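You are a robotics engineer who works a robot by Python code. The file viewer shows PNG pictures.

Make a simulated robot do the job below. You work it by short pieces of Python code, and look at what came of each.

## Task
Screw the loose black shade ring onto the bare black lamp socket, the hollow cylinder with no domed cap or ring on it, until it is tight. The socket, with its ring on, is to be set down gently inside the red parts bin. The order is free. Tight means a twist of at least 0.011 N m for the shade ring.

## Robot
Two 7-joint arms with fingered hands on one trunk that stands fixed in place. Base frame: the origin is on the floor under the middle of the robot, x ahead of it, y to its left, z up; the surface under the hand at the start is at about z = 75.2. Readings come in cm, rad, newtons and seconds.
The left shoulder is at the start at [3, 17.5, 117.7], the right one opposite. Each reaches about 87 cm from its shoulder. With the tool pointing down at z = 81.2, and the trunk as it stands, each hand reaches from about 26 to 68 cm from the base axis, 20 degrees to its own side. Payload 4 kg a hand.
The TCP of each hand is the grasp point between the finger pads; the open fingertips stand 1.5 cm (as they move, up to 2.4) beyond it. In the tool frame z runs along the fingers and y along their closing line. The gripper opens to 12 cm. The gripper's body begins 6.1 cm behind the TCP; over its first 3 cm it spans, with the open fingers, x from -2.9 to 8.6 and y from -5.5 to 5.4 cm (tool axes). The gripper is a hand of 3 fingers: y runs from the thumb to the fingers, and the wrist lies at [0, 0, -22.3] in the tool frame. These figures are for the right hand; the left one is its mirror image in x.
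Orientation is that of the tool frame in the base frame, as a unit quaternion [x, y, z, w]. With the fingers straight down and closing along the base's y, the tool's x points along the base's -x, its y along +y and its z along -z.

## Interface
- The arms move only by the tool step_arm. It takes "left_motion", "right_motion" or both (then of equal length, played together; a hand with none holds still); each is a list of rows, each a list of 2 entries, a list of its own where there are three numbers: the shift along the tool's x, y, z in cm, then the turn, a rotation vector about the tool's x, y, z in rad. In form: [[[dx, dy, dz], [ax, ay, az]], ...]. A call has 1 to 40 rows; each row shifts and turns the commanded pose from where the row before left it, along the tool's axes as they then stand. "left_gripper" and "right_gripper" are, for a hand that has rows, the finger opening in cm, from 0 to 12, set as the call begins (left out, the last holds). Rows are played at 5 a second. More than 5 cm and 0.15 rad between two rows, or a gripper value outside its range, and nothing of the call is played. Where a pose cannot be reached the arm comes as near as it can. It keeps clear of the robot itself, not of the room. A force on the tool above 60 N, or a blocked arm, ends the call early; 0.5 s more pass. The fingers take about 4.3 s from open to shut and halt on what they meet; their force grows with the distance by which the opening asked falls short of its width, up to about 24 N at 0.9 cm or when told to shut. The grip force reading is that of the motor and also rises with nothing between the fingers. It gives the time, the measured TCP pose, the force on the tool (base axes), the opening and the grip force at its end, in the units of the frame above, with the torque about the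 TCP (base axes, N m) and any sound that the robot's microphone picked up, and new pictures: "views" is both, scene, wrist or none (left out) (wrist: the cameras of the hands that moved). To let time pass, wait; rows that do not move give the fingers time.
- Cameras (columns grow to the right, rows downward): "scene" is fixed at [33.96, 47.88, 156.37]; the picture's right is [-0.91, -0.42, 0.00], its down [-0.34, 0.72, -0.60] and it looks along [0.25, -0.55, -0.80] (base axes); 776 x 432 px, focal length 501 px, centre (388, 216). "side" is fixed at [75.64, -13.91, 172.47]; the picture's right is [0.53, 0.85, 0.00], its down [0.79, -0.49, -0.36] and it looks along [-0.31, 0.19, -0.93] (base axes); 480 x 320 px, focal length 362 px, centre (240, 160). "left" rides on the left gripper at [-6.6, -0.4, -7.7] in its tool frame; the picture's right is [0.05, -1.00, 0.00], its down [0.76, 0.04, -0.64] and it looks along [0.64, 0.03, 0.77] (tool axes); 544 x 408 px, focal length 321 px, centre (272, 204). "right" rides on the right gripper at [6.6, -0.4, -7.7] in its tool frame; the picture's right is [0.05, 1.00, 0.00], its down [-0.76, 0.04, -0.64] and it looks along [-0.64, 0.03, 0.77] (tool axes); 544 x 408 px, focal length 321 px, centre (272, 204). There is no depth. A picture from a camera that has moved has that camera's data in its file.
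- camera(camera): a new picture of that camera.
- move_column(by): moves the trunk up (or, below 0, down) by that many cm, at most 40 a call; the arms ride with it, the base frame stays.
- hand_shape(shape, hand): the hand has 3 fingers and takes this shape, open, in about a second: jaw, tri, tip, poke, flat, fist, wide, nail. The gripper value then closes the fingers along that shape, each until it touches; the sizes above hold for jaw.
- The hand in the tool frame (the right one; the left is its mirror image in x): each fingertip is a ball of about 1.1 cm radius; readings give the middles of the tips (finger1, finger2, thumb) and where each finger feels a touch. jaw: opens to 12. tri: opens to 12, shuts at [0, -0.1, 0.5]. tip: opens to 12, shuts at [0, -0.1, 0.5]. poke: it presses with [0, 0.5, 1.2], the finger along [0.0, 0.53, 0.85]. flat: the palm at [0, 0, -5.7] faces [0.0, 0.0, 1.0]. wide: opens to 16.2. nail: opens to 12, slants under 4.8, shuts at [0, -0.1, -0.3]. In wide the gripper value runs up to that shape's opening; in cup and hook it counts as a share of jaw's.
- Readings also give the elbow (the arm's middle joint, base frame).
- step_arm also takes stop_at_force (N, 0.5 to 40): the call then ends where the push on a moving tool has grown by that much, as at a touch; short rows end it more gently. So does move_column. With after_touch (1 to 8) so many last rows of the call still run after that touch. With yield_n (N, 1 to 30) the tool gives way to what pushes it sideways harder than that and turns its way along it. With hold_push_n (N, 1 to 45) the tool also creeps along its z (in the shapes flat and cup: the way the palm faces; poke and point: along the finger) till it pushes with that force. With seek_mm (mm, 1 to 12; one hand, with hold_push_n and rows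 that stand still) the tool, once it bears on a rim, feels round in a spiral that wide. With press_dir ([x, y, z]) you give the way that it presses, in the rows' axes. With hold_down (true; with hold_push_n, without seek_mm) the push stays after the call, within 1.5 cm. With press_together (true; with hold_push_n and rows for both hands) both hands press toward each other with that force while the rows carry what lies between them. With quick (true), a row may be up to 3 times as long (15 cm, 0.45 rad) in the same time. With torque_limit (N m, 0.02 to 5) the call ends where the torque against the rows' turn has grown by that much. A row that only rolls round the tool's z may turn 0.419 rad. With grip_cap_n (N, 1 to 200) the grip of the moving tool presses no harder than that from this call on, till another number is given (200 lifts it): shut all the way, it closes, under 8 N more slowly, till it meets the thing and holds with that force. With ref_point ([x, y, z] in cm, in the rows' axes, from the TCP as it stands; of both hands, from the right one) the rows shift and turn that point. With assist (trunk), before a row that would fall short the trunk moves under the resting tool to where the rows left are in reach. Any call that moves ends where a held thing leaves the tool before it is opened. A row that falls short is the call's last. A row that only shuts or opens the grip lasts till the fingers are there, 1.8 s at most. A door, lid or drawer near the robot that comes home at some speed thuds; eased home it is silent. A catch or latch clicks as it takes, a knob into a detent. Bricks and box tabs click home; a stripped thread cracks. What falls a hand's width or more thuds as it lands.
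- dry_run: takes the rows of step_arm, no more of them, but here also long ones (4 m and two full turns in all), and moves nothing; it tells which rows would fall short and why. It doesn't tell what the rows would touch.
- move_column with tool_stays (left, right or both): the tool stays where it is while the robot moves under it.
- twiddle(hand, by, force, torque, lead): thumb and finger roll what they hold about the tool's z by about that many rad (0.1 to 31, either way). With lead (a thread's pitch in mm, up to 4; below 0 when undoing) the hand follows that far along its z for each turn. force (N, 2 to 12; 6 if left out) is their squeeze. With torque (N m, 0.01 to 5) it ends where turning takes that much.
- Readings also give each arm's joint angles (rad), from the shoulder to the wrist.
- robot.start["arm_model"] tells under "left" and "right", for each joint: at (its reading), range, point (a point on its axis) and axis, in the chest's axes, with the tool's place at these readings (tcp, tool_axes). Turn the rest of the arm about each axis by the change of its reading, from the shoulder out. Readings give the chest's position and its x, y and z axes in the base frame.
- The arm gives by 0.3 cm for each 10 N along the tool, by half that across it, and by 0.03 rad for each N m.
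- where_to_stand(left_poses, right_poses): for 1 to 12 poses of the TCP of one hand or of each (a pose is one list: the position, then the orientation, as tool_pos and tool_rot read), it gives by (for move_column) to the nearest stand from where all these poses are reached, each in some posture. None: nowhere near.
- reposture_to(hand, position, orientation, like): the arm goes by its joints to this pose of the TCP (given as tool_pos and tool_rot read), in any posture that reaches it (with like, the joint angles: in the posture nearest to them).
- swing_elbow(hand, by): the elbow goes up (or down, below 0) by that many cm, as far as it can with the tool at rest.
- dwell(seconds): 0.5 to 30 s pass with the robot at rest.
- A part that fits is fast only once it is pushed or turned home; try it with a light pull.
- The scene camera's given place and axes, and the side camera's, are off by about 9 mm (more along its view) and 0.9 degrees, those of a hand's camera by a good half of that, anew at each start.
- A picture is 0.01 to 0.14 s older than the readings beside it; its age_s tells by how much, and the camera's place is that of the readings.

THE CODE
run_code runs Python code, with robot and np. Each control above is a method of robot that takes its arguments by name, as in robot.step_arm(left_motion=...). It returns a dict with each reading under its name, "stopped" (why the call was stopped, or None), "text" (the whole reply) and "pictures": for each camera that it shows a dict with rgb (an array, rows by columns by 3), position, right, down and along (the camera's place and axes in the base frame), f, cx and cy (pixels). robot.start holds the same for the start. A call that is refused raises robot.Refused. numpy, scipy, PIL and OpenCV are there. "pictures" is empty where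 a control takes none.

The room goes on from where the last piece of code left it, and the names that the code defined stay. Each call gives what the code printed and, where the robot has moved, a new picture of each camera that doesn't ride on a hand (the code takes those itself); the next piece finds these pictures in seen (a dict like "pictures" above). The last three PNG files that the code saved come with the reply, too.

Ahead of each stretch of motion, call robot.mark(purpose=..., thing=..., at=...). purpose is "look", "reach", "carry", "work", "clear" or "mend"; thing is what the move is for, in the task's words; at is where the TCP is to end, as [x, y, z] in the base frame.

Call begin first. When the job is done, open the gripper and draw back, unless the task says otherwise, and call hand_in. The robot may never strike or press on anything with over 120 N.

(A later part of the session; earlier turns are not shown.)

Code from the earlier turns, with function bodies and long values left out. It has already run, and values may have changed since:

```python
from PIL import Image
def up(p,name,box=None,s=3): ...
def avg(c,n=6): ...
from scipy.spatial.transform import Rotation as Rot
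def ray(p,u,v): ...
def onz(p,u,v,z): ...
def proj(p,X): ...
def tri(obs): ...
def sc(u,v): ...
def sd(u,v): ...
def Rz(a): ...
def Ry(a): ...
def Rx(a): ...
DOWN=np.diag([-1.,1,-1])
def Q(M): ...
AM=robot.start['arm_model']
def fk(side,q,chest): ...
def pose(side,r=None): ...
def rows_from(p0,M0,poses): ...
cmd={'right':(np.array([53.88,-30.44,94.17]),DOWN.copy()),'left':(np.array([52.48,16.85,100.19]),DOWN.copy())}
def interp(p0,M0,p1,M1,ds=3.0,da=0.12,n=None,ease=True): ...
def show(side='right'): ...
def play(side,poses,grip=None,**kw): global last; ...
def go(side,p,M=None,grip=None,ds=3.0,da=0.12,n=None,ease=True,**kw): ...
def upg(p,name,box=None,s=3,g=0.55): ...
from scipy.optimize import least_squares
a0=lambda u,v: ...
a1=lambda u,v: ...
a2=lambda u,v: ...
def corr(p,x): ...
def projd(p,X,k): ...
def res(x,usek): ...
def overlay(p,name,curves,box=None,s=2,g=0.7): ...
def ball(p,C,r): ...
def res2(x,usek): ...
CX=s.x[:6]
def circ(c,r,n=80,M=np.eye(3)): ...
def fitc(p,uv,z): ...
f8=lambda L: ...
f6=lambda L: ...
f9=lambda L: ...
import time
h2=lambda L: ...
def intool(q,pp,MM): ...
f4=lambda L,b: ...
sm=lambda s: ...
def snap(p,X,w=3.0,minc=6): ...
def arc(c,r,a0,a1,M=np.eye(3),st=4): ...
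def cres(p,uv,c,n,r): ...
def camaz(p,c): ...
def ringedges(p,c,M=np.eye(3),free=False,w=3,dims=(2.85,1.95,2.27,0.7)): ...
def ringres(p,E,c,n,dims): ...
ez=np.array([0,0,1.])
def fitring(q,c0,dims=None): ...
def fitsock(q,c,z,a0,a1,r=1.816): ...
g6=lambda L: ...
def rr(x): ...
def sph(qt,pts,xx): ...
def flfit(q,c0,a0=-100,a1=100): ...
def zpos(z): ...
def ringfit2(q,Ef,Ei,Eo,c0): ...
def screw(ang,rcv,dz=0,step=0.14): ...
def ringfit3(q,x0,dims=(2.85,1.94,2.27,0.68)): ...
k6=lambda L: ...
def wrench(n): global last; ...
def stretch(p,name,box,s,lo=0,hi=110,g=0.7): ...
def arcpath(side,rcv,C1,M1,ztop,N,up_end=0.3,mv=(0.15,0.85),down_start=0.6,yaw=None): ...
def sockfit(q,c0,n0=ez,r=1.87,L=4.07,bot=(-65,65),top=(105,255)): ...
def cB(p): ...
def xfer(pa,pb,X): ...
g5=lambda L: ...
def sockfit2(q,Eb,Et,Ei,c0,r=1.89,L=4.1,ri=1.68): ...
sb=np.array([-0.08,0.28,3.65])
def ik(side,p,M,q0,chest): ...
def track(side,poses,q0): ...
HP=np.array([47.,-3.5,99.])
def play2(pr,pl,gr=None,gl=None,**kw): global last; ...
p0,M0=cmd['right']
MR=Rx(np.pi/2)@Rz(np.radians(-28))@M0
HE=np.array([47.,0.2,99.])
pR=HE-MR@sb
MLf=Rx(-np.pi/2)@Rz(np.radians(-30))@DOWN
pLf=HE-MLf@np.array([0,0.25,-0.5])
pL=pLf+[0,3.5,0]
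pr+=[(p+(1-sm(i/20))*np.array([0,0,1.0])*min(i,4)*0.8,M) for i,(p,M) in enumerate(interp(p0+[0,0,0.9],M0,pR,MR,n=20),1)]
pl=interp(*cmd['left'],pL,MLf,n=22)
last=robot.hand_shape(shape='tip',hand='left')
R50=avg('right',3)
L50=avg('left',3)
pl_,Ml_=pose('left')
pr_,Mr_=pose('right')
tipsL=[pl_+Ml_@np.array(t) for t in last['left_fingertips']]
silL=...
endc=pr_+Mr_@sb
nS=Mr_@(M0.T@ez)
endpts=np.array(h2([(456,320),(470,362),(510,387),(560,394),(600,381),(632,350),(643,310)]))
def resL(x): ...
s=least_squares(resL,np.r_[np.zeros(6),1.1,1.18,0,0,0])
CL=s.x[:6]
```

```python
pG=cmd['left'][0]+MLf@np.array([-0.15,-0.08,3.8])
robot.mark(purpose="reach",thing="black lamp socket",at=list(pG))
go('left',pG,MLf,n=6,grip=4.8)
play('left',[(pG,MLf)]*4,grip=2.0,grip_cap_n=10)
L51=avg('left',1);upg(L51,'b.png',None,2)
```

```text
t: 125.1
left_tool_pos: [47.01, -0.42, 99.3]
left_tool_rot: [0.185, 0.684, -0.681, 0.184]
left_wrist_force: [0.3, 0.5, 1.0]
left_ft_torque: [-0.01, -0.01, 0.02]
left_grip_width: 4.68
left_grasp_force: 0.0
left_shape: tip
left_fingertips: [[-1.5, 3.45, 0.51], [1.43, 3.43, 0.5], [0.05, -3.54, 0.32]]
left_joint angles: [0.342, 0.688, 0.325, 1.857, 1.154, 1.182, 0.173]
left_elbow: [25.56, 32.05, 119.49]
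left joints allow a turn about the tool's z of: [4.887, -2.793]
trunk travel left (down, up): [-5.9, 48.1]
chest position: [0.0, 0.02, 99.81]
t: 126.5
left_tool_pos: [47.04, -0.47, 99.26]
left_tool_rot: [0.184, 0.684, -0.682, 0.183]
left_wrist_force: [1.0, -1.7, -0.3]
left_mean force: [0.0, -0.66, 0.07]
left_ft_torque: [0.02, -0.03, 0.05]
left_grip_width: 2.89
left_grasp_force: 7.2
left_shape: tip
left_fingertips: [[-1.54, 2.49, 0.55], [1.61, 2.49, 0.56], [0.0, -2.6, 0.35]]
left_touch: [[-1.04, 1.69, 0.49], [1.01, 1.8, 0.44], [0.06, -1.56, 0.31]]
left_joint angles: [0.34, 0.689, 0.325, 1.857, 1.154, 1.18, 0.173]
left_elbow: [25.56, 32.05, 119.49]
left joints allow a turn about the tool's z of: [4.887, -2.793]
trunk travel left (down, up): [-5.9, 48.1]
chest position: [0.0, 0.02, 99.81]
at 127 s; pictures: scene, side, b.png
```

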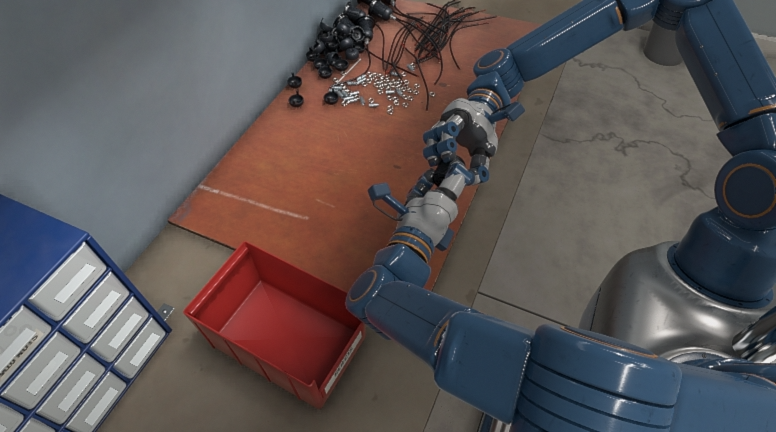

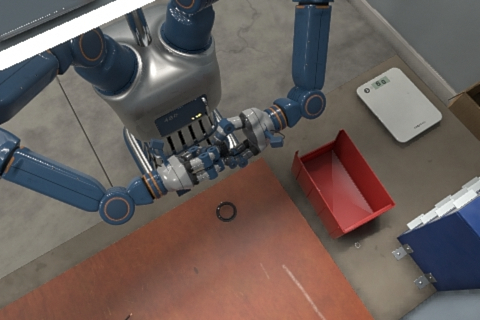

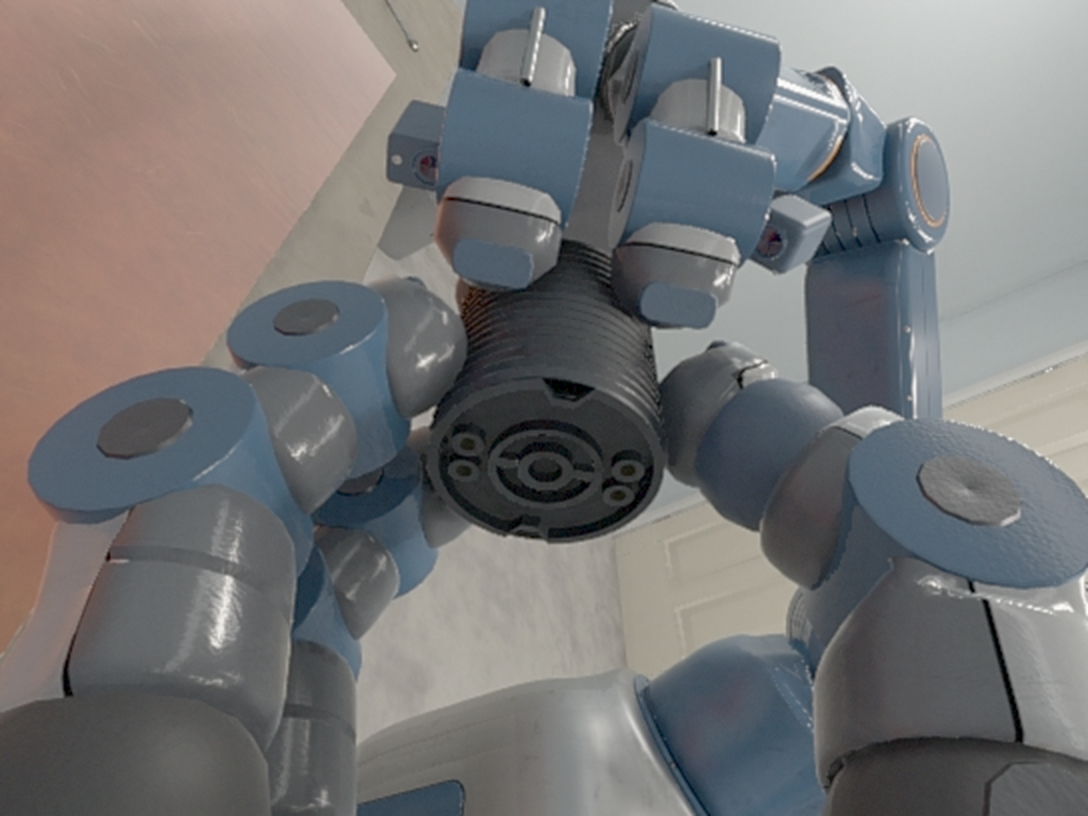

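```python
p0,M0=cmd['right']
robot.mark(purpose="clear",thing="black lamp socket",at=list(p0+[0,-4,0]))
play('right',[(p0,M0)]*3+[(p0+[0,-d_,0],M0) for d_ in [0.5,1.6,3.2]],grip=7.0)
MR2=Rz(-0.2)@Rx(np.radians(80))@Rz(np.radians(-90))@DOWN
pR2=np.array([50.,-22.,87.5])
sbL=np.array([0,0.25,3.55]);ML2=Rz(np.radians(48))@DOWN
pL2=np.array([54.08,-5.12,76.6])-ML2@sbL
pr=interp(*cmd['right'],pR2,MR2,n=16);pr+=[pr[-1]]*8
pl=interp(*cmd['left'],pL2+[0,0,1.0],ML2,n=22)+[(pL2+[0,0,0.4],ML2),(pL2,ML2)]
pl=[(p-[0,0,1.0]*np.array(sm((i-14)/10)),M) for i,(p,M) in enumerate(interp(*cmd['left'],pL2+[0,0,1.0],ML2,n=24),1)]
play2(pr,pl,dry=True)
print(min(np.linalg.norm(a_[0]-(b_[0]+b_[1]@sbL)) for a_,b_ in zip(pr,pl)))
robot.mark(purpose="carry",thing="black lamp socket",at=list(pL2))
play2(pr,pl)
R52=avg('right',4);upg(R52,'a.png',None,2);L52=avg('left',4);upg(L52,'b.png',(165,60,385,290),5)
```

```text
t: 129.4
right_tool_pos: [46.86, -6.74, 99.05]
right_tool_rot: [0.279, 0.664, 0.643, -0.263]
right_wrist_force: [0.2, -0.1, 0.9]
right_ft_torque: [0.0, 0.03, 0.01]
right_grip_width: 6.87
right_grasp_force: 0.3
right_shape: tip
right_fingertips: [[1.5, 4.48, 0.58], [-1.51, 4.54, 0.6], [0.01, -4.68, 0.3]]
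right_joint angles: [0.876, 0.824, 0.892, 1.817, 0.674, 1.026, -1.342]
right_elbow: [21.66, -41.53, 113.42]
right joints allow a turn about the tool's z of: [4.712, -2.967]
trunk travel left (down, up): [-5.9, 48.1]
chest position: [0.0, 0.01, 99.81]
every row is in reach
left fingertips at the last pose, as now bent (base frame): [[53.4, -2.5, 79.6], [51.4, -4.7, 79.6], [56.1, -7.0, 79.8]]
right fingertips at the last pose, as now bent (base frame): [[54.7, -22.2, 89.0], [54.6, -22.7, 86.0], [45.6, -20.8, 87.5]]
2.685126879498336
t: 134.6
left_tool_pos: [54.27, -5.27, 80.13]
left_tool_rot: [-0.407, 0.913, -0.001, -0.001]
left_wrist_force: [-0.1, -0.1, -0.5]
left_ft_torque: [-0.04, 0.01, 0.0]
left_grip_width: 2.89
left_grasp_force: 6.8
left_shape: tip
left_fingertips: [[-1.54, 2.49, 0.55], [1.46, 2.53, 0.55], [0.0, -2.6, 0.35]]
left_touch: [[-1.13, 1.72, 0.47], [0.99, 1.78, 0.43], [0.09, -1.71, 0.37]]
left_joint angles: [-0.827, 1.227, -0.796, 1.253, 0.501, 1.028, 2.529]
left_elbow: [26.6, -0.13, 115.62]
right_tool_pos: [50.13, -21.97, 87.55]
right_tool_rot: [0.593, 0.485, 0.498, -0.406]
right_wrist_force: [-0.6, 1.1, 0.6]
right_ft_torque: [-0.04, -0.02, -0.01]
right_grip_width: 6.87
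right_grasp_force: 0.1
right_shape: tip
right_fingertips: [[1.5, 4.48, 0.58], [-1.51, 4.54, 0.6], [0.01, -4.68, 0.3]]
right_joint angles: [0.916, 0.88, 0.532, 1.555, 0.648, 1.21, -0.71]
right_elbow: [21.29, -43.8, 110.24]
left joints allow a turn about the tool's z of: [6.283, -0.698]
right joints allow a turn about the tool's z of: [4.014, -3.491]
trunk travel left (down, up): [-5.9, 48.1]
chest position: [0.0, 0.01, 99.81]
chest axes: [[1.0, 0.0, -0.0004], [0.0, 1.0, 0.0001], [0.0004, -0.0001, 1.0]]
at 135 s; pictures: scene, side, a.png, b.png
```

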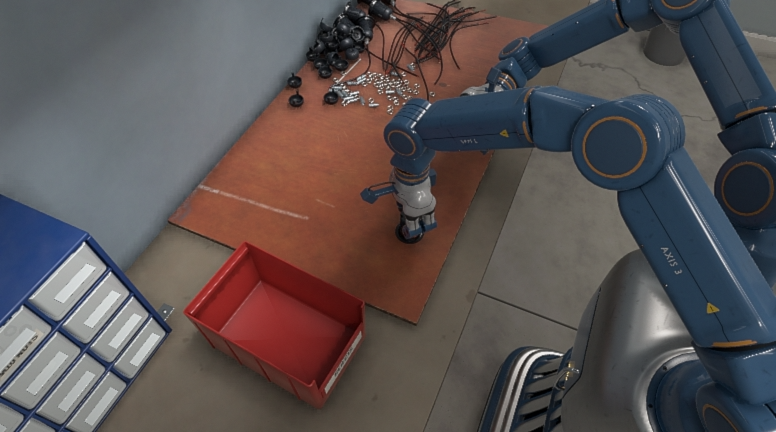

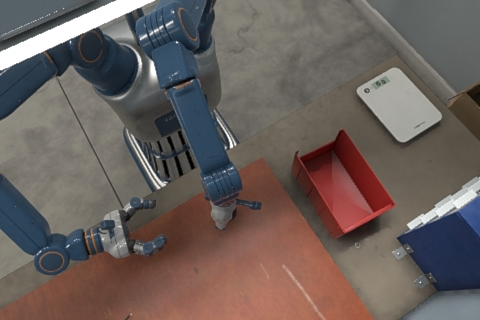

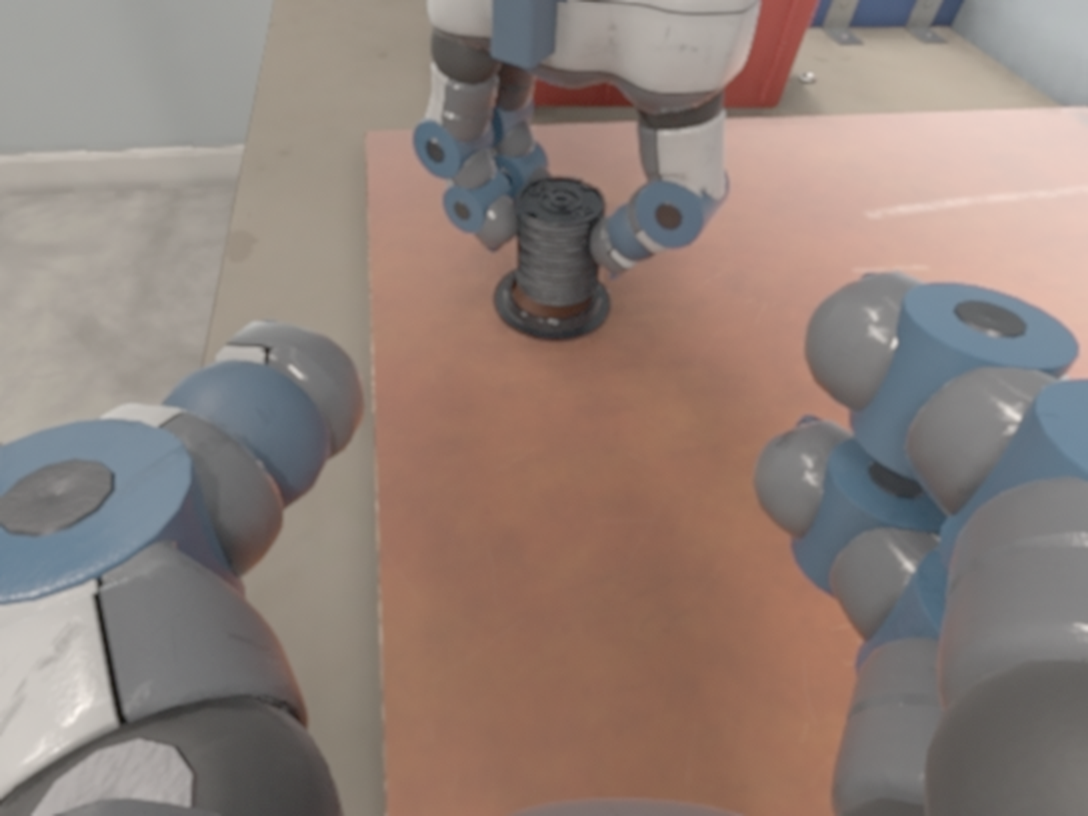

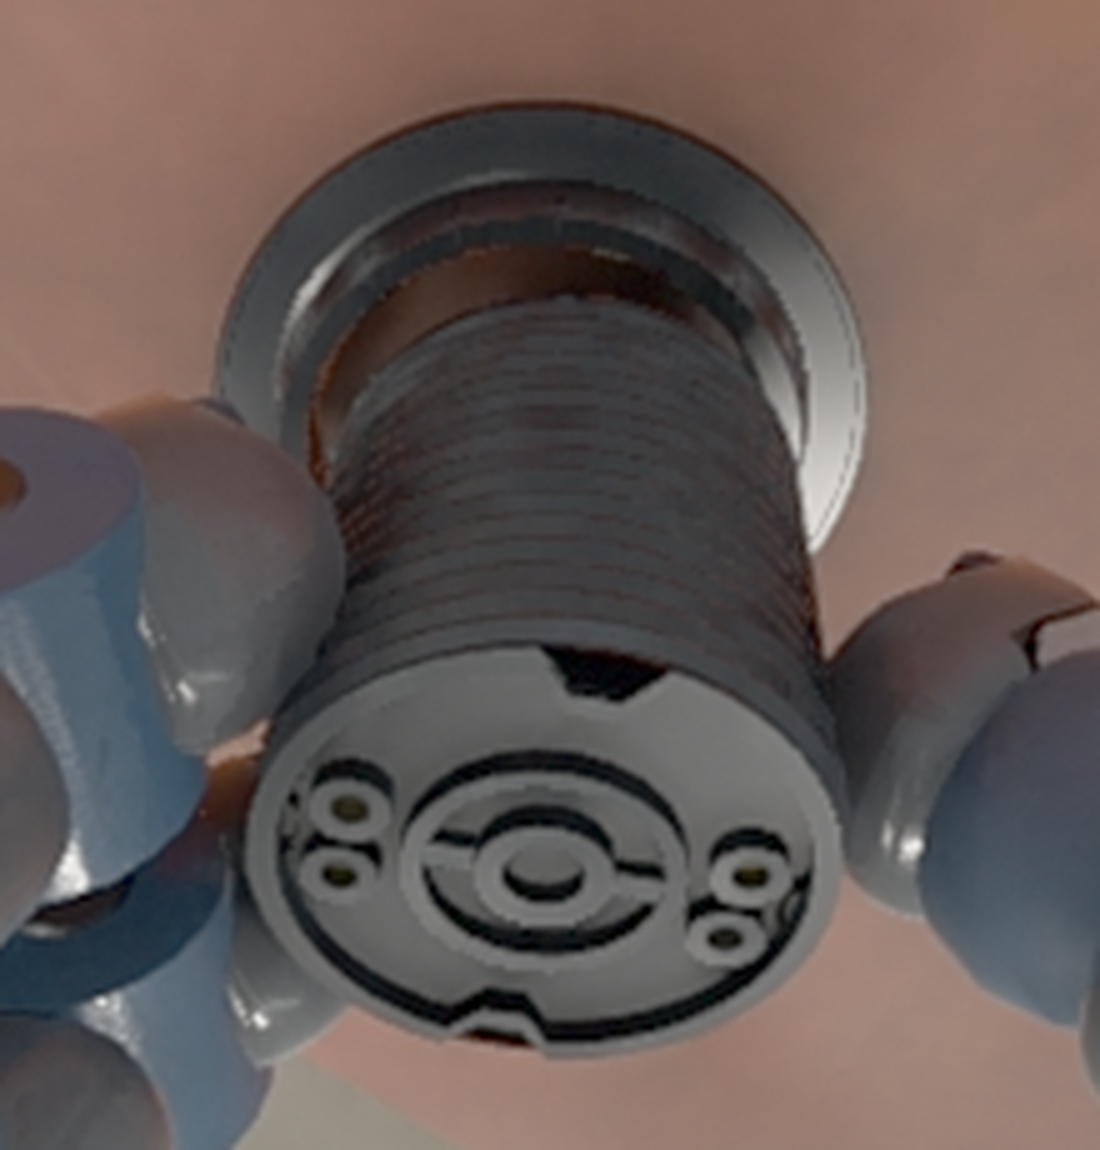

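```python
L52=avg('left',8);ql=corr(L52,CL);pp,MM=pose('left')
l5=lambda L:np.array([(165+u_/5,60+v_/5) for u_,v_ in L])
def sockfit3(q,Eb,Et,c0,r=1.89,L=4.1):
    def rr(x):
        n=Rot.from_rotvec([x[3],x[4],0]).apply(ez);c=x[:3]
        return np.r_[cres(q,Eb,c,n,r),cres(q,Et,c+L*n,n,r)]
    s=least_squares(rr,[*c0,0,0]);return s.x,np.std(s.fun)
x0=sockfit3(ql,l5([(345,420),(390,362),(470,314),(570,294),(660,310),(735,355),(775,420)]),l5([(243,850),(265,930),(340,1005),(430,1042),(580,1062),(700,1040),(790,975),(835,900),(845,840)]),[54.1,-5.1,76.6]);print(x0)
xs=sockfit(ql,x0[0][:3],Rot.from_rotvec([*x0[0][3:],0]).apply(ez),r=1.89,L=4.1,bot=(-50,50));print(xs)
cr,_=fitc(ql,l5([(216,380),(250,260),(340,165),(450,112),(550,99),(660,118),(770,185),(845,290),(869,400),(855,490),(825,545)]),75.15);print(cr)
xr=flfit(ql,[cr[0],cr[1],75.15],-110,110);print(xr)
upg(R52,'a.png',(235,80,325,180),10)
```

```text
(array([54.205, -4.961, 76.554, -0.02 , -0.058]), np.float64(0.02457072315731553))
(array([54.371, -4.824, 77.297, -0.245,  0.22 ]), np.float64(0.0204), [18, 40])
[54.025 -4.909  2.896]
(array([54.08 , -4.826, 75.228]), np.float64(0.014698026018626749), 99)
at 135 s; pictures: a.png
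```

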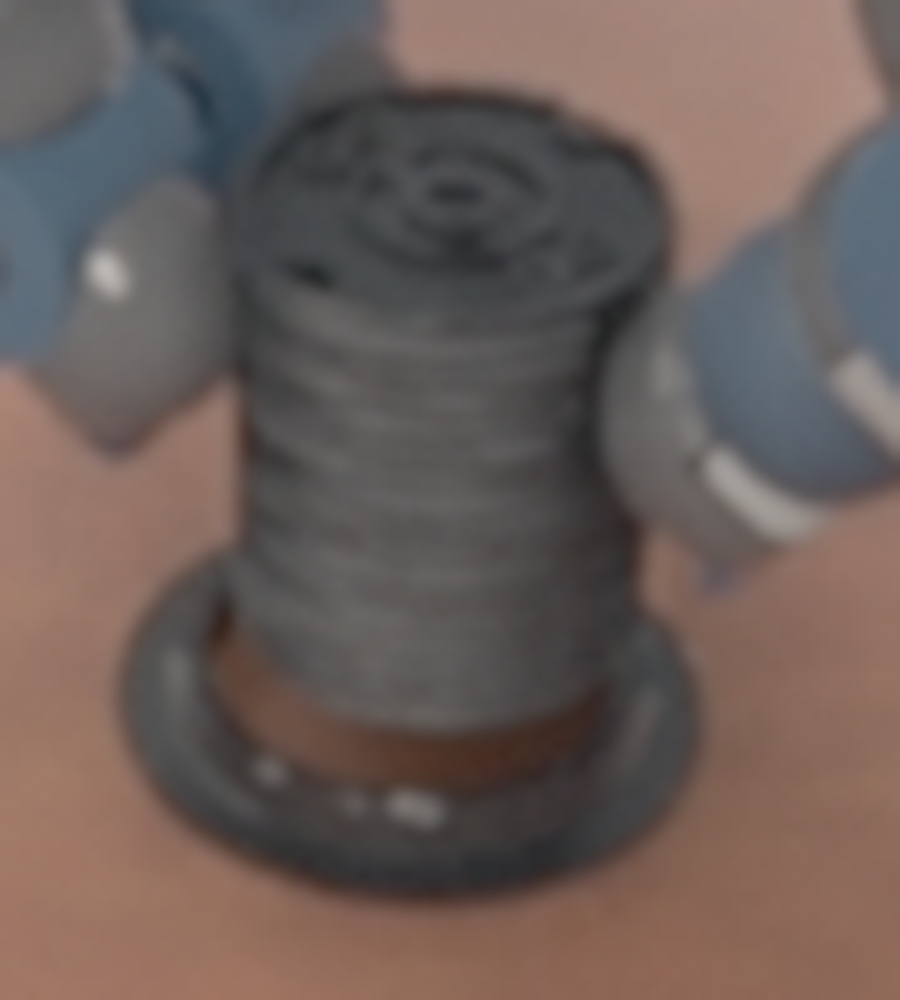

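```python
qr=corr(R52,CX);r10=lambda L:np.array([(235+u_/10,80+v_/10) for u_,v_ in L])
for z in [75.15,75.3]: print(fitc(qr,r10([(118,695),(140,615),(200,555),(135,770),(220,850),(320,888),(420,900),(540,880),(640,820),(700,725),(680,640)]),z))
print(fitc(qr,r10([(265,655),(320,705),(400,732),(470,735),(540,715),(600,675)]),76.5))
print(fitc(qr,r10([(222,205),(260,130),(440,88),(560,105),(640,155),(672,225)]),80.6), onz(qr,235+45.2,80+19.5,80.5))
```

```text
(array([54.156, -4.942,  2.826]), np.float64(0.09355324440095991))
(array([54.113, -5.11 ,  2.806]), np.float64(0.0928741570439442))
(array([54.216, -5.358,  1.709]), np.float64(0.03094341654780508))
(array([54.089, -5.133,  1.888]), np.float64(0.05769866165599158)) [54.186 -4.784 80.5  ]
at 135 s; pictures: none, as the robot has not moved
```

```python
sbL=MM.T@(x0[0][:3]-pp);print(sbL)
p0,M0=cmd['left'];Cc=p0+M0@sbL+[-0.13,0.1,-0.42];ML3=Rot.from_rotvec([0.02,0.045,0]).as_matrix()@M0
go('left',Cc-ML3@sbL,ML3,n=4)
time.sleep(0.3)
L53=avg('left',6);upg(L53,'b.png',(165,60,385,290),5);q53=corr(L53,CL)
print(xfer(ql,q53,x0[0][:3]),flfit(q53,xr[0],-110,110))
```

```text
[-0.195  0.258  3.575]
t: 135.6
left_tool_pos: [54.34, -5.25, 79.59]
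left_tool_rot: [-0.407, 0.913, 0.017, -0.014]
left_wrist_force: [-0.6, -0.6, -0.2]
left_ft_torque: [0.01, -0.02, -0.01]
left_grip_width: 2.89
left_grasp_force: 6.6
left_shape: tip
left_fingertips: [[-1.54, 2.49, 0.55], [1.46, 2.53, 0.55], [0.0, -2.6, 0.35]]
left_touch: [[-1.12, 1.71, 0.54], [1.02, 1.8, 0.54], [0.09, -1.67, 0.41]]
left_joint angles: [-0.803, 1.262, -0.796, 1.187, 0.489, 1.094, 2.55]
left_elbow: [27.35, 0.03, 114.3]
left joints allow a turn about the tool's z of: [6.283, -0.524]
trunk travel left (down, up): [-5.9, 48.1]
chest position: [-0.01, 0.02, 99.81]
[54.19  -4.894 76.03 ] (array([54.129, -4.893, 75.136]), np.float64(0.012828877176394263), 98)
at 136 s; pictures: scene, side, b.png
```

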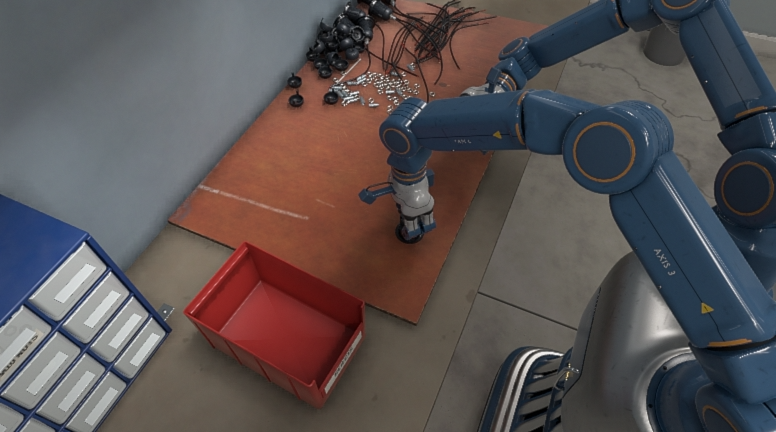

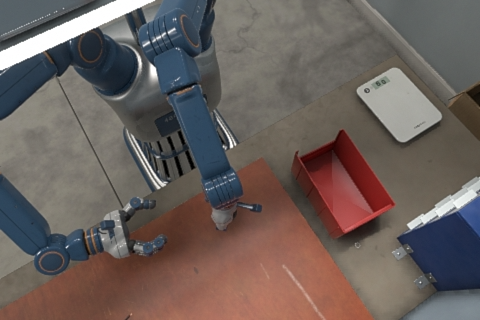

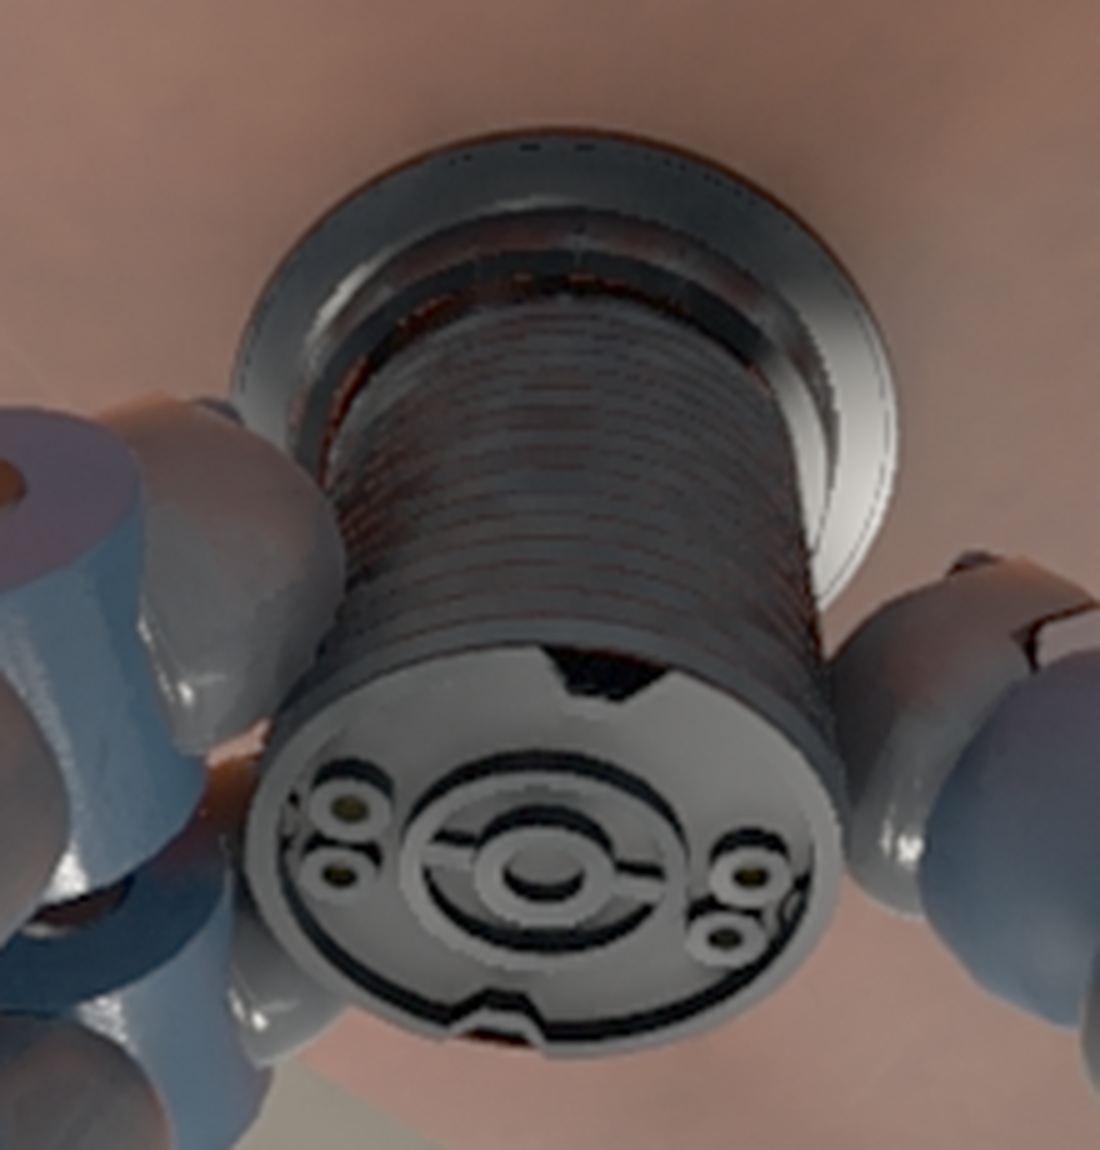

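```python
p0,M0=cmd['left'];p0=p0+[-0.04,-0.02,0]
robot.mark(purpose="work",thing="black lamp socket",at=list(p0-[0,0,0.42]))
play('left',[(p0-[0,0,z],M0) for z in [0.1,0.2,0.28,0.35,0.42,0.42,0.42,0.42]])
def lookL(nm='b.png'):
    global Lk,qk
    Lk=avg('left',4);upg(Lk,nm,(165,60,385,290),5);qk=corr(Lk,CL)
    print('socket end',xfer(ql,qk,x0[0][:3]),'ring',flfit(qk,xfer(ql,qk,x0[0][:3])*[1,1,0]+[0,0,75.18],-110,110),'cmd',cmd['left'][0])
lookL()
```

```text
t: 137.2
left_tool_pos: [54.18, -5.21, 79.25]
left_tool_rot: [-0.406, 0.913, 0.017, -0.014]
left_wrist_force: [0.1, -0.3, -0.1]
left_mean force: [-0.12, 0.25, 0.35]
left_ft_torque: [-0.01, 0.03, 0.0]
left_grip_width: 2.9
left_grasp_force: 6.9
left_shape: tip
left_fingertips: [[-1.54, 2.49, 0.55], [1.46, 2.53, 0.55], [0.0, -2.6, 0.35]]
left_touch: [[-1.11, 1.7, 0.48], [1.04, 1.86, 0.46], [0.1, -1.79, 0.41]]
left_joint angles: [-0.803, 1.265, -0.792, 1.194, 0.49, 1.084, 2.548]
left_elbow: [27.25, -0.04, 114.36]
left joints allow a turn about the tool's z of: [6.283, -0.524]
trunk travel left (down, up): [-5.9, 48.1]
chest position: [0.0, 0.01, 99.81]
socket end [53.999 -4.96  75.653] ring (array([54.025, -4.947, 75.195]), np.float64(0.011989929901145158), 95) cmd [54.256 -5.279 79.297]
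at 137 s; pictures: scene, side, b.png
```

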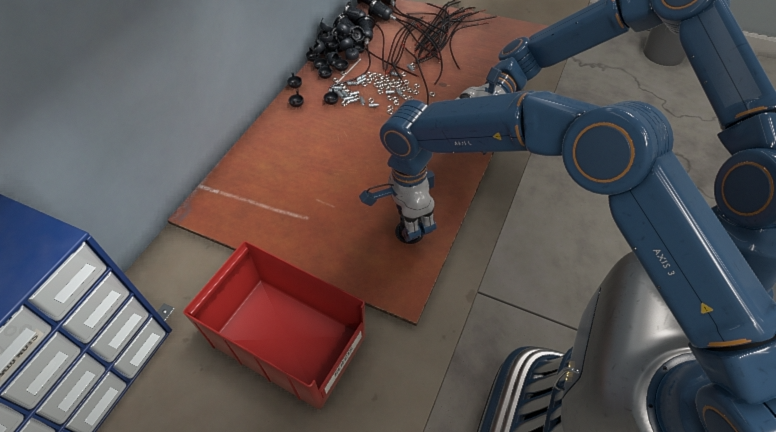

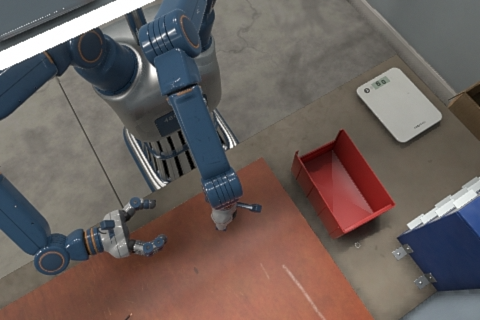

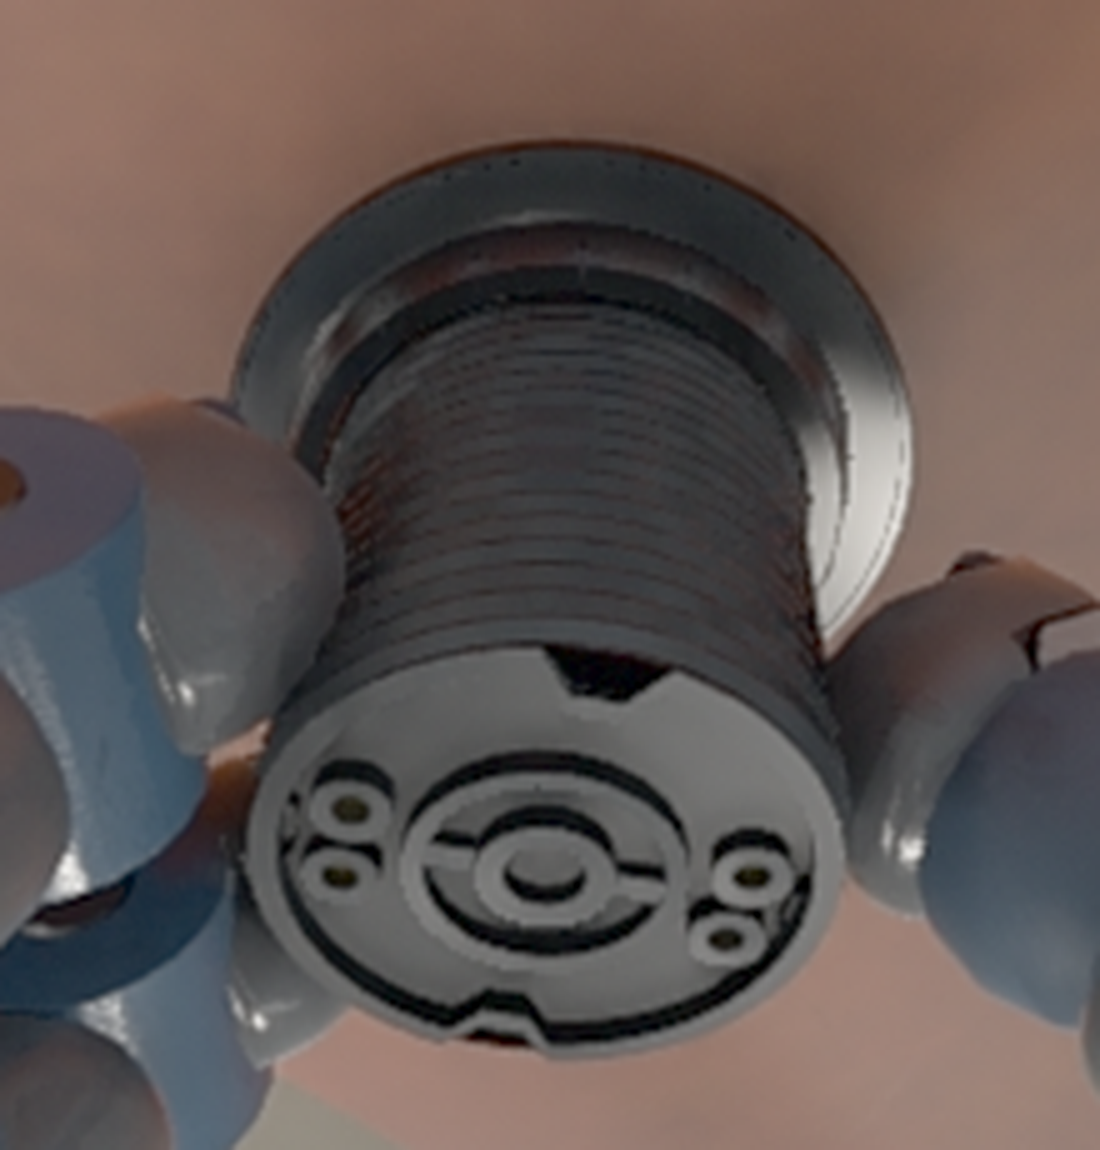

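```python
def screwL(ang,dz=0,step=0.14):
    p0,M0=cmd['left'];C=p0+M0@sbL;n=int(np.ceil(abs(ang)/step));out=[]
    for i in range(1,n+1):
        M=Rz(-ang*i/n)@M0;out.append((C+[0,0,dz*i/n]-M@sbL,M))
    return out
poses=screwL(0.7,dz=-0.17);poses+=[poses[-1]]*3
play('left',poses);lookL()
```

```text
t: 138.9
left_tool_pos: [54.03, -5.44, 79.13]
left_tool_rot: [-0.068, 0.997, 0.022, -0.008]
left_wrist_force: [0.4, 1.2, 2.4]
left_mean force: [0.76, 0.5, 3.01]
left_ft_torque: [0.0, -0.03, -0.02]
left_grip_width: 2.96
left_grasp_force: 9.6
left_shape: tip
left_fingertips: [[-1.58, 2.41, 0.52], [1.46, 2.53, 0.55], [0.0, -2.6, 0.35]]
left_touch: [[-1.09, 1.68, 0.42], [1.06, 1.79, 0.45], [0.08, -1.79, 0.35]]
left_joint angles: [-0.766, 1.213, -0.66, 1.22, 0.311, 1.023, 1.955]
left_elbow: [27.59, 1.12, 115.17]
left joints allow a turn about the tool's z of: [5.585, -1.396]
trunk travel left (down, up): [-5.9, 48.1]
chest position: [-0.01, 0.02, 99.81]
socket end [53.957 -4.99  75.482] ring (array([53.958, -4.981, 74.962]), np.float64(0.021885375828991742), 94) cmd [53.953 -5.33  79.127]
at 139 s; pictures: scene, side, b.png
```

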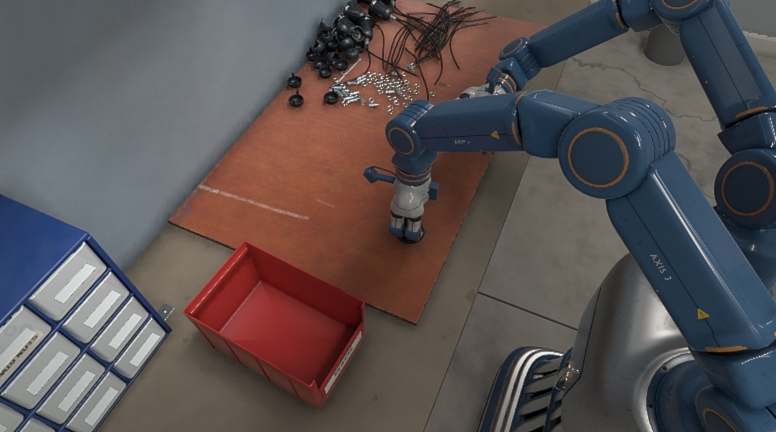

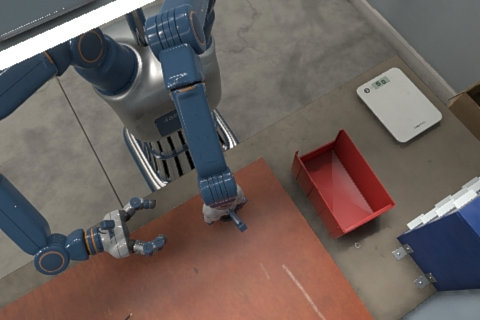

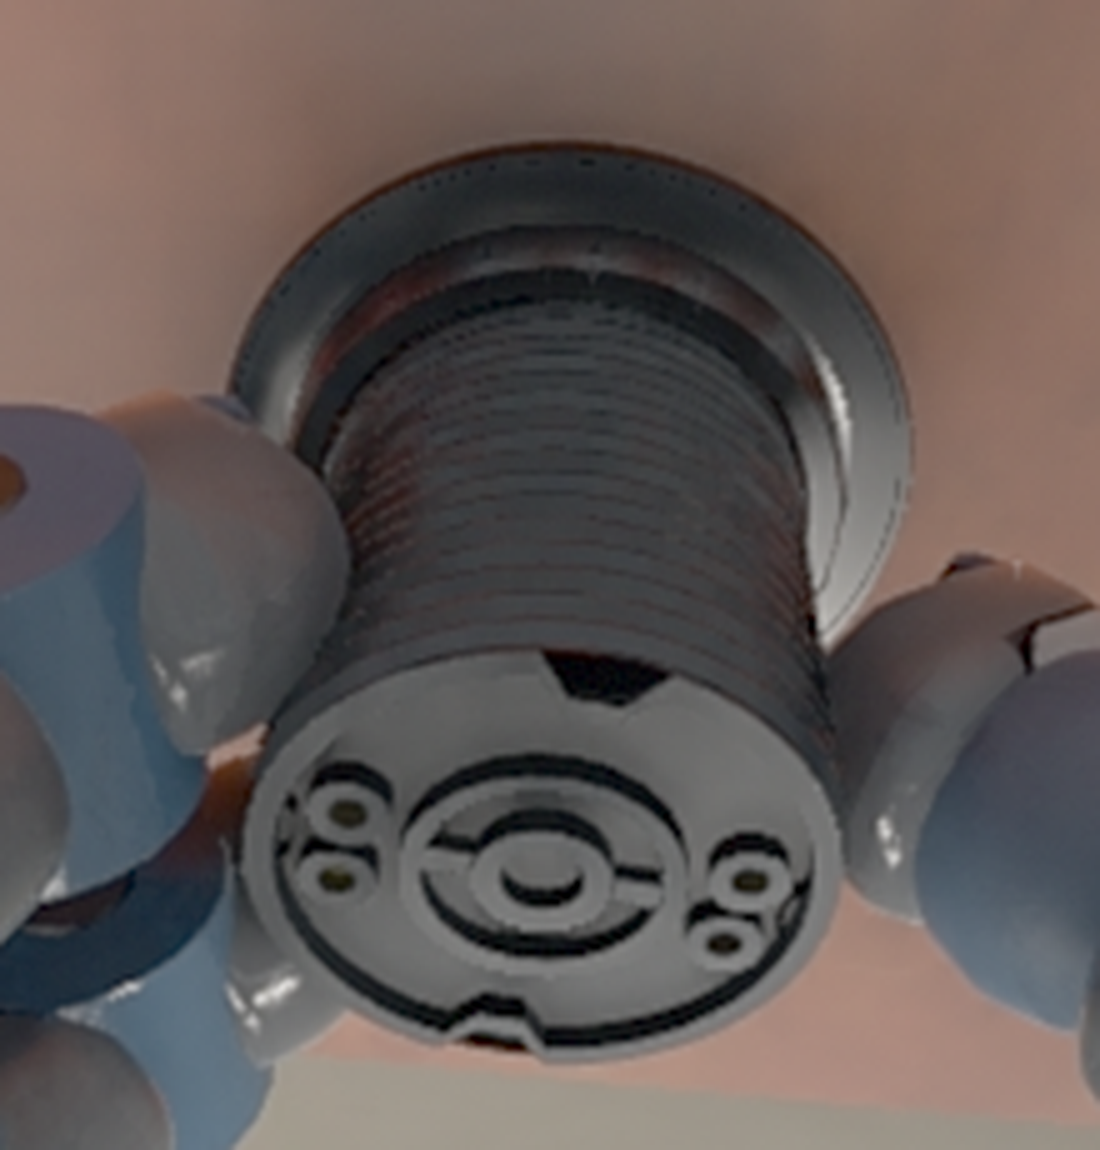

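```python
RA=avg('right',8)
poses=screwL(2.5,dz=-0.06)
play('left',poses,hold_push_n=2.0,torque_limit=0.06);lookL()
RB=avg('right',8)
im=Image.new('RGB',(1200,660))
for i,p_ in enumerate([RA,RB]):
    upg(p_,'t.png',(240,90,315,172),8);im.paste(Image.open('t.png'),(600*i,0))
im.save('a.png');import os;os.remove('t.png')
```

```text
t: 143.0
left_tool_pos: [53.84, -4.38, 79.0]
left_tool_rot: [0.925, 0.38, 0.015, 0.018]
left_wrist_force: [-0.5, 0.4, 0.5]
left_ft_torque: [-0.01, -0.01, -0.02]
left_grip_width: 2.95
left_grasp_force: 7.3
left_shape: tip
left_fingertips: [[-1.46, 2.51, 0.54], [1.46, 2.53, 0.55], [0.0, -2.6, 0.35]]
left_touch: [[-1.1, 1.73, 0.44], [1.01, 1.81, 0.33], [0.12, -1.7, 0.31]]
left_joint angles: [-0.443, 1.03, -0.08, 1.36, -0.332, 0.869, -0.171]
left_elbow: [30.54, 10.42, 117.27]
left joints allow a turn about the tool's z of: [3.142, -4.014]
trunk travel left (down, up): [-5.9, 48.1]
chest position: [0.0, 0.01, 99.81]
socket end [53.928 -4.48  75.598] ring (array([53.925, -4.477, 75.236]), np.float64(0.010751426902436707), 95) cmd [53.836 -4.488 79.067]
at 143 s; pictures: scene, side, b.png, a.png
```

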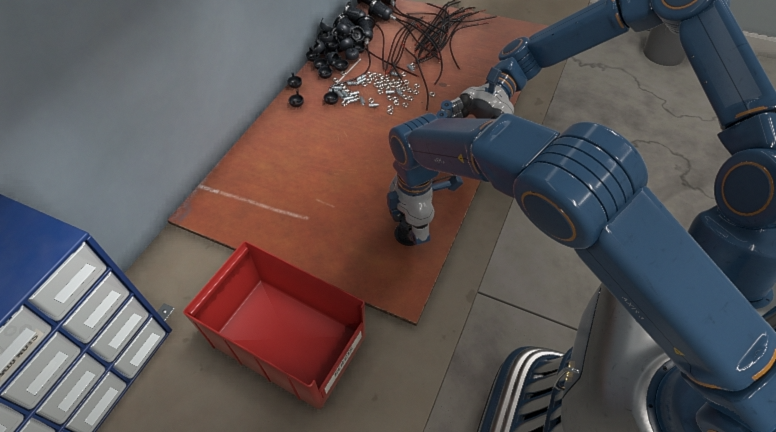

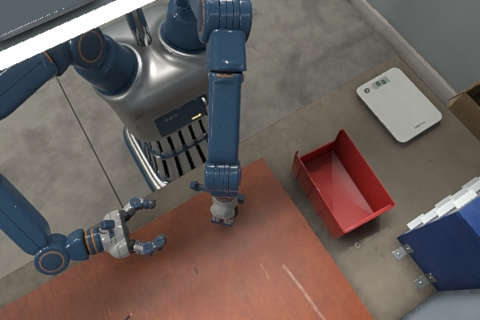

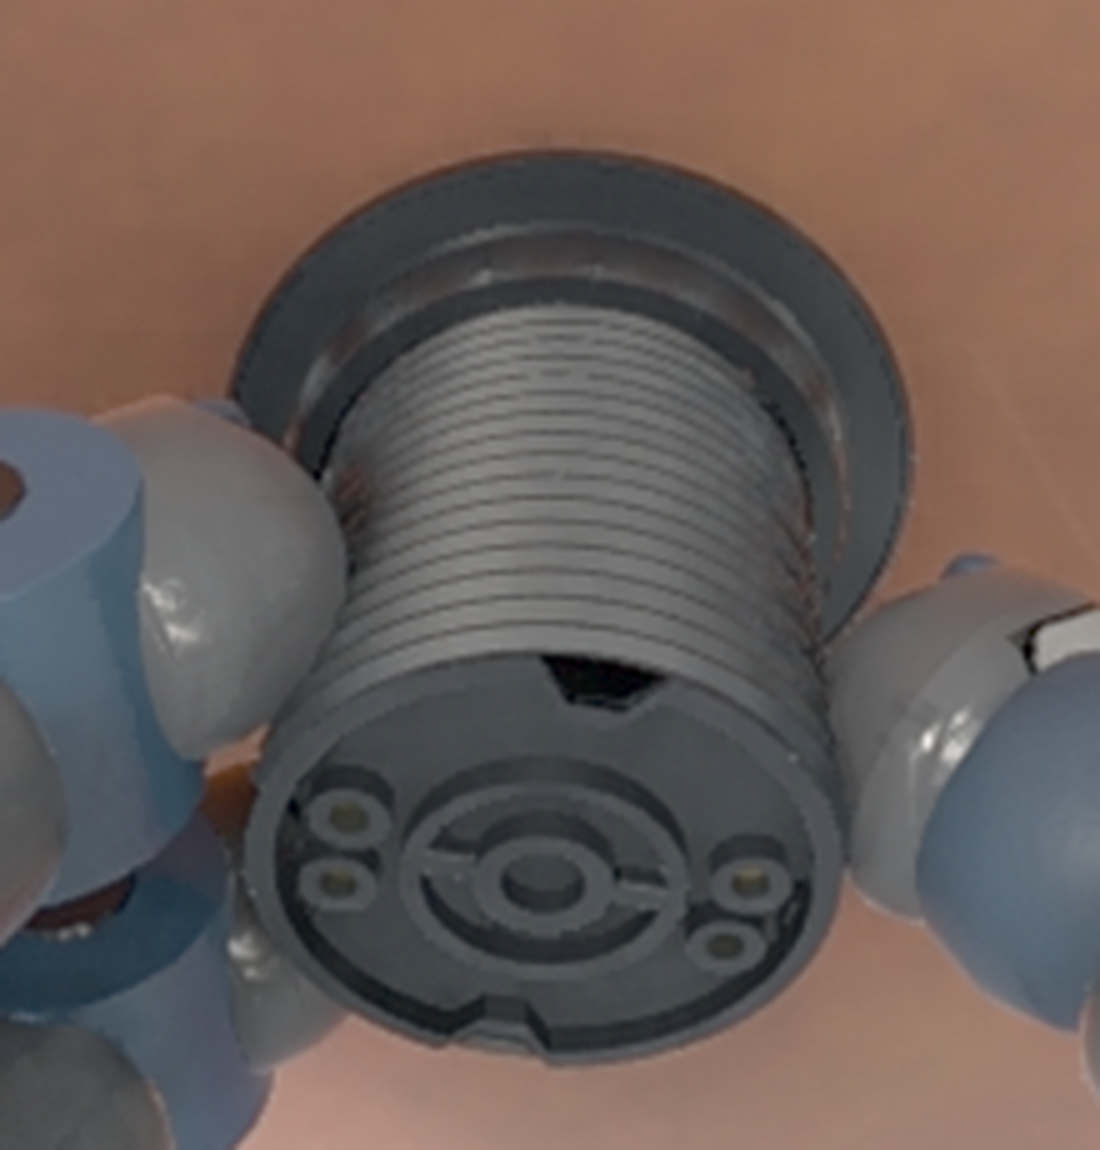

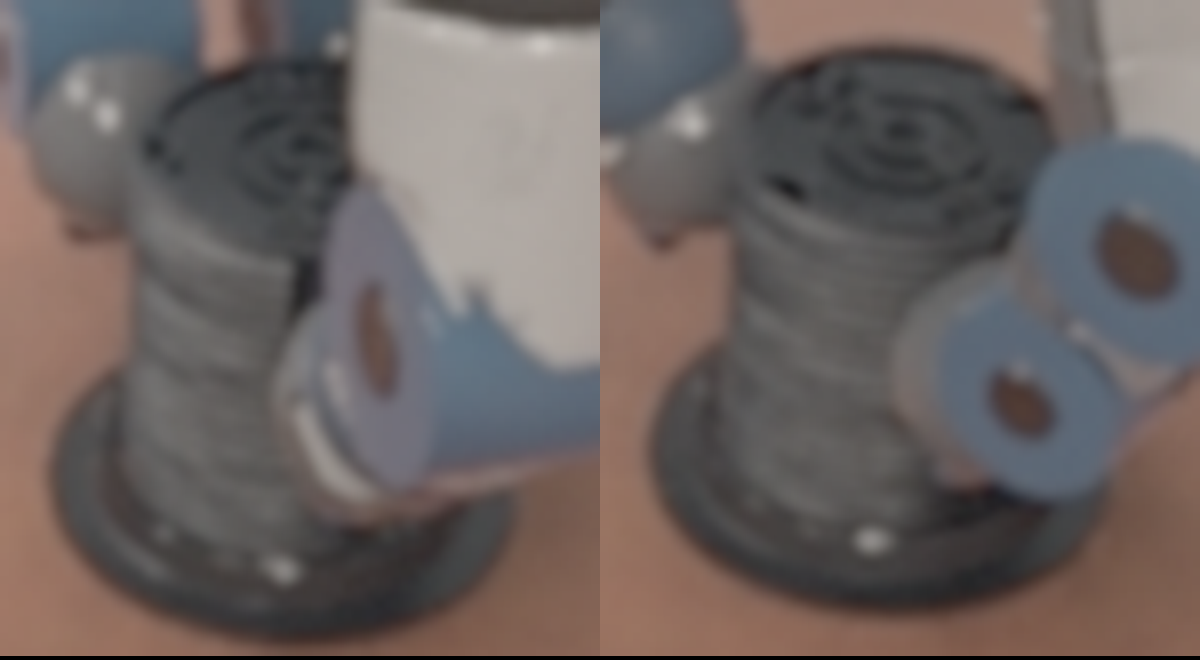

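```python
LA=Lk
sbL=np.array([-0.1,0.06,3.575])
poses=screwL(2.618,dz=-0.08);poses+=[poses[-1]]*2
play('left',poses,hold_push_n=2.5,torque_limit=0.06);lookL()
RC=avg('right',8)
def pair(ps,box,s,name):
    w,h=(box[2]-box[0])*s,(box[3]-box[1])*s
    im=Image.new('RGB',(w*len(ps),h)) if w<h*1.5 else Image.new('RGB',(w,h*len(ps)))
    for i,p_ in enumerate(ps):
        a_=Image.fromarray((255*(np.asarray(p_['rgb'])/255.)**0.5).astype(np.uint8)).crop(box).resize((w,h),Image.LANCZOS)
        im.paste(a_,(w*i,0) if w<h*1.5 else (0,h*i))
    im.save(name)
pair([RB,RC],(240,90,315,172),8,'a.png');pair([LA,Lk],(215,85,345,135),9,'c.png')
```

```text
t: 147.4
left_tool_pos: [54.18, -4.72, 78.89]
left_tool_rot: [-0.605, 0.796, 0.015, -0.022]
left_wrist_force: [-1.5, 1.6, 2.5]
left_mean force: [-0.66, 0.79, 2.9]
left_ft_torque: [0.0, 0.02, -0.01]
left_grip_width: 2.92
left_grasp_force: 9.5
left_shape: tip
left_fingertips: [[-1.46, 2.51, 0.54], [1.63, 2.49, 0.52], [0.0, -2.6, 0.35]]
left_touch: [[-1.09, 1.72, 0.38], [1.01, 1.87, 0.42], [0.11, -1.68, 0.33]]
left_joint angles: [-0.136, 1.159, 0.471, 1.206, -0.803, 1.185, -2.571]
left_elbow: [34.33, 15.46, 111.21]
left joints allow a turn about the tool's z of: [0.524, -6.283]
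trunk travel left (down, up): [-5.9, 48.1]
chest position: [-0.02, 0.02, 99.81]
socket end [54.005 -4.498 75.365] ring (array([54.007, -4.515, 75.089]), np.float64(0.019197103822447242), 94) cmd [54.17  -4.785 78.987]
at 147 s; pictures: scene, side, b.png, a.png, c.png
```

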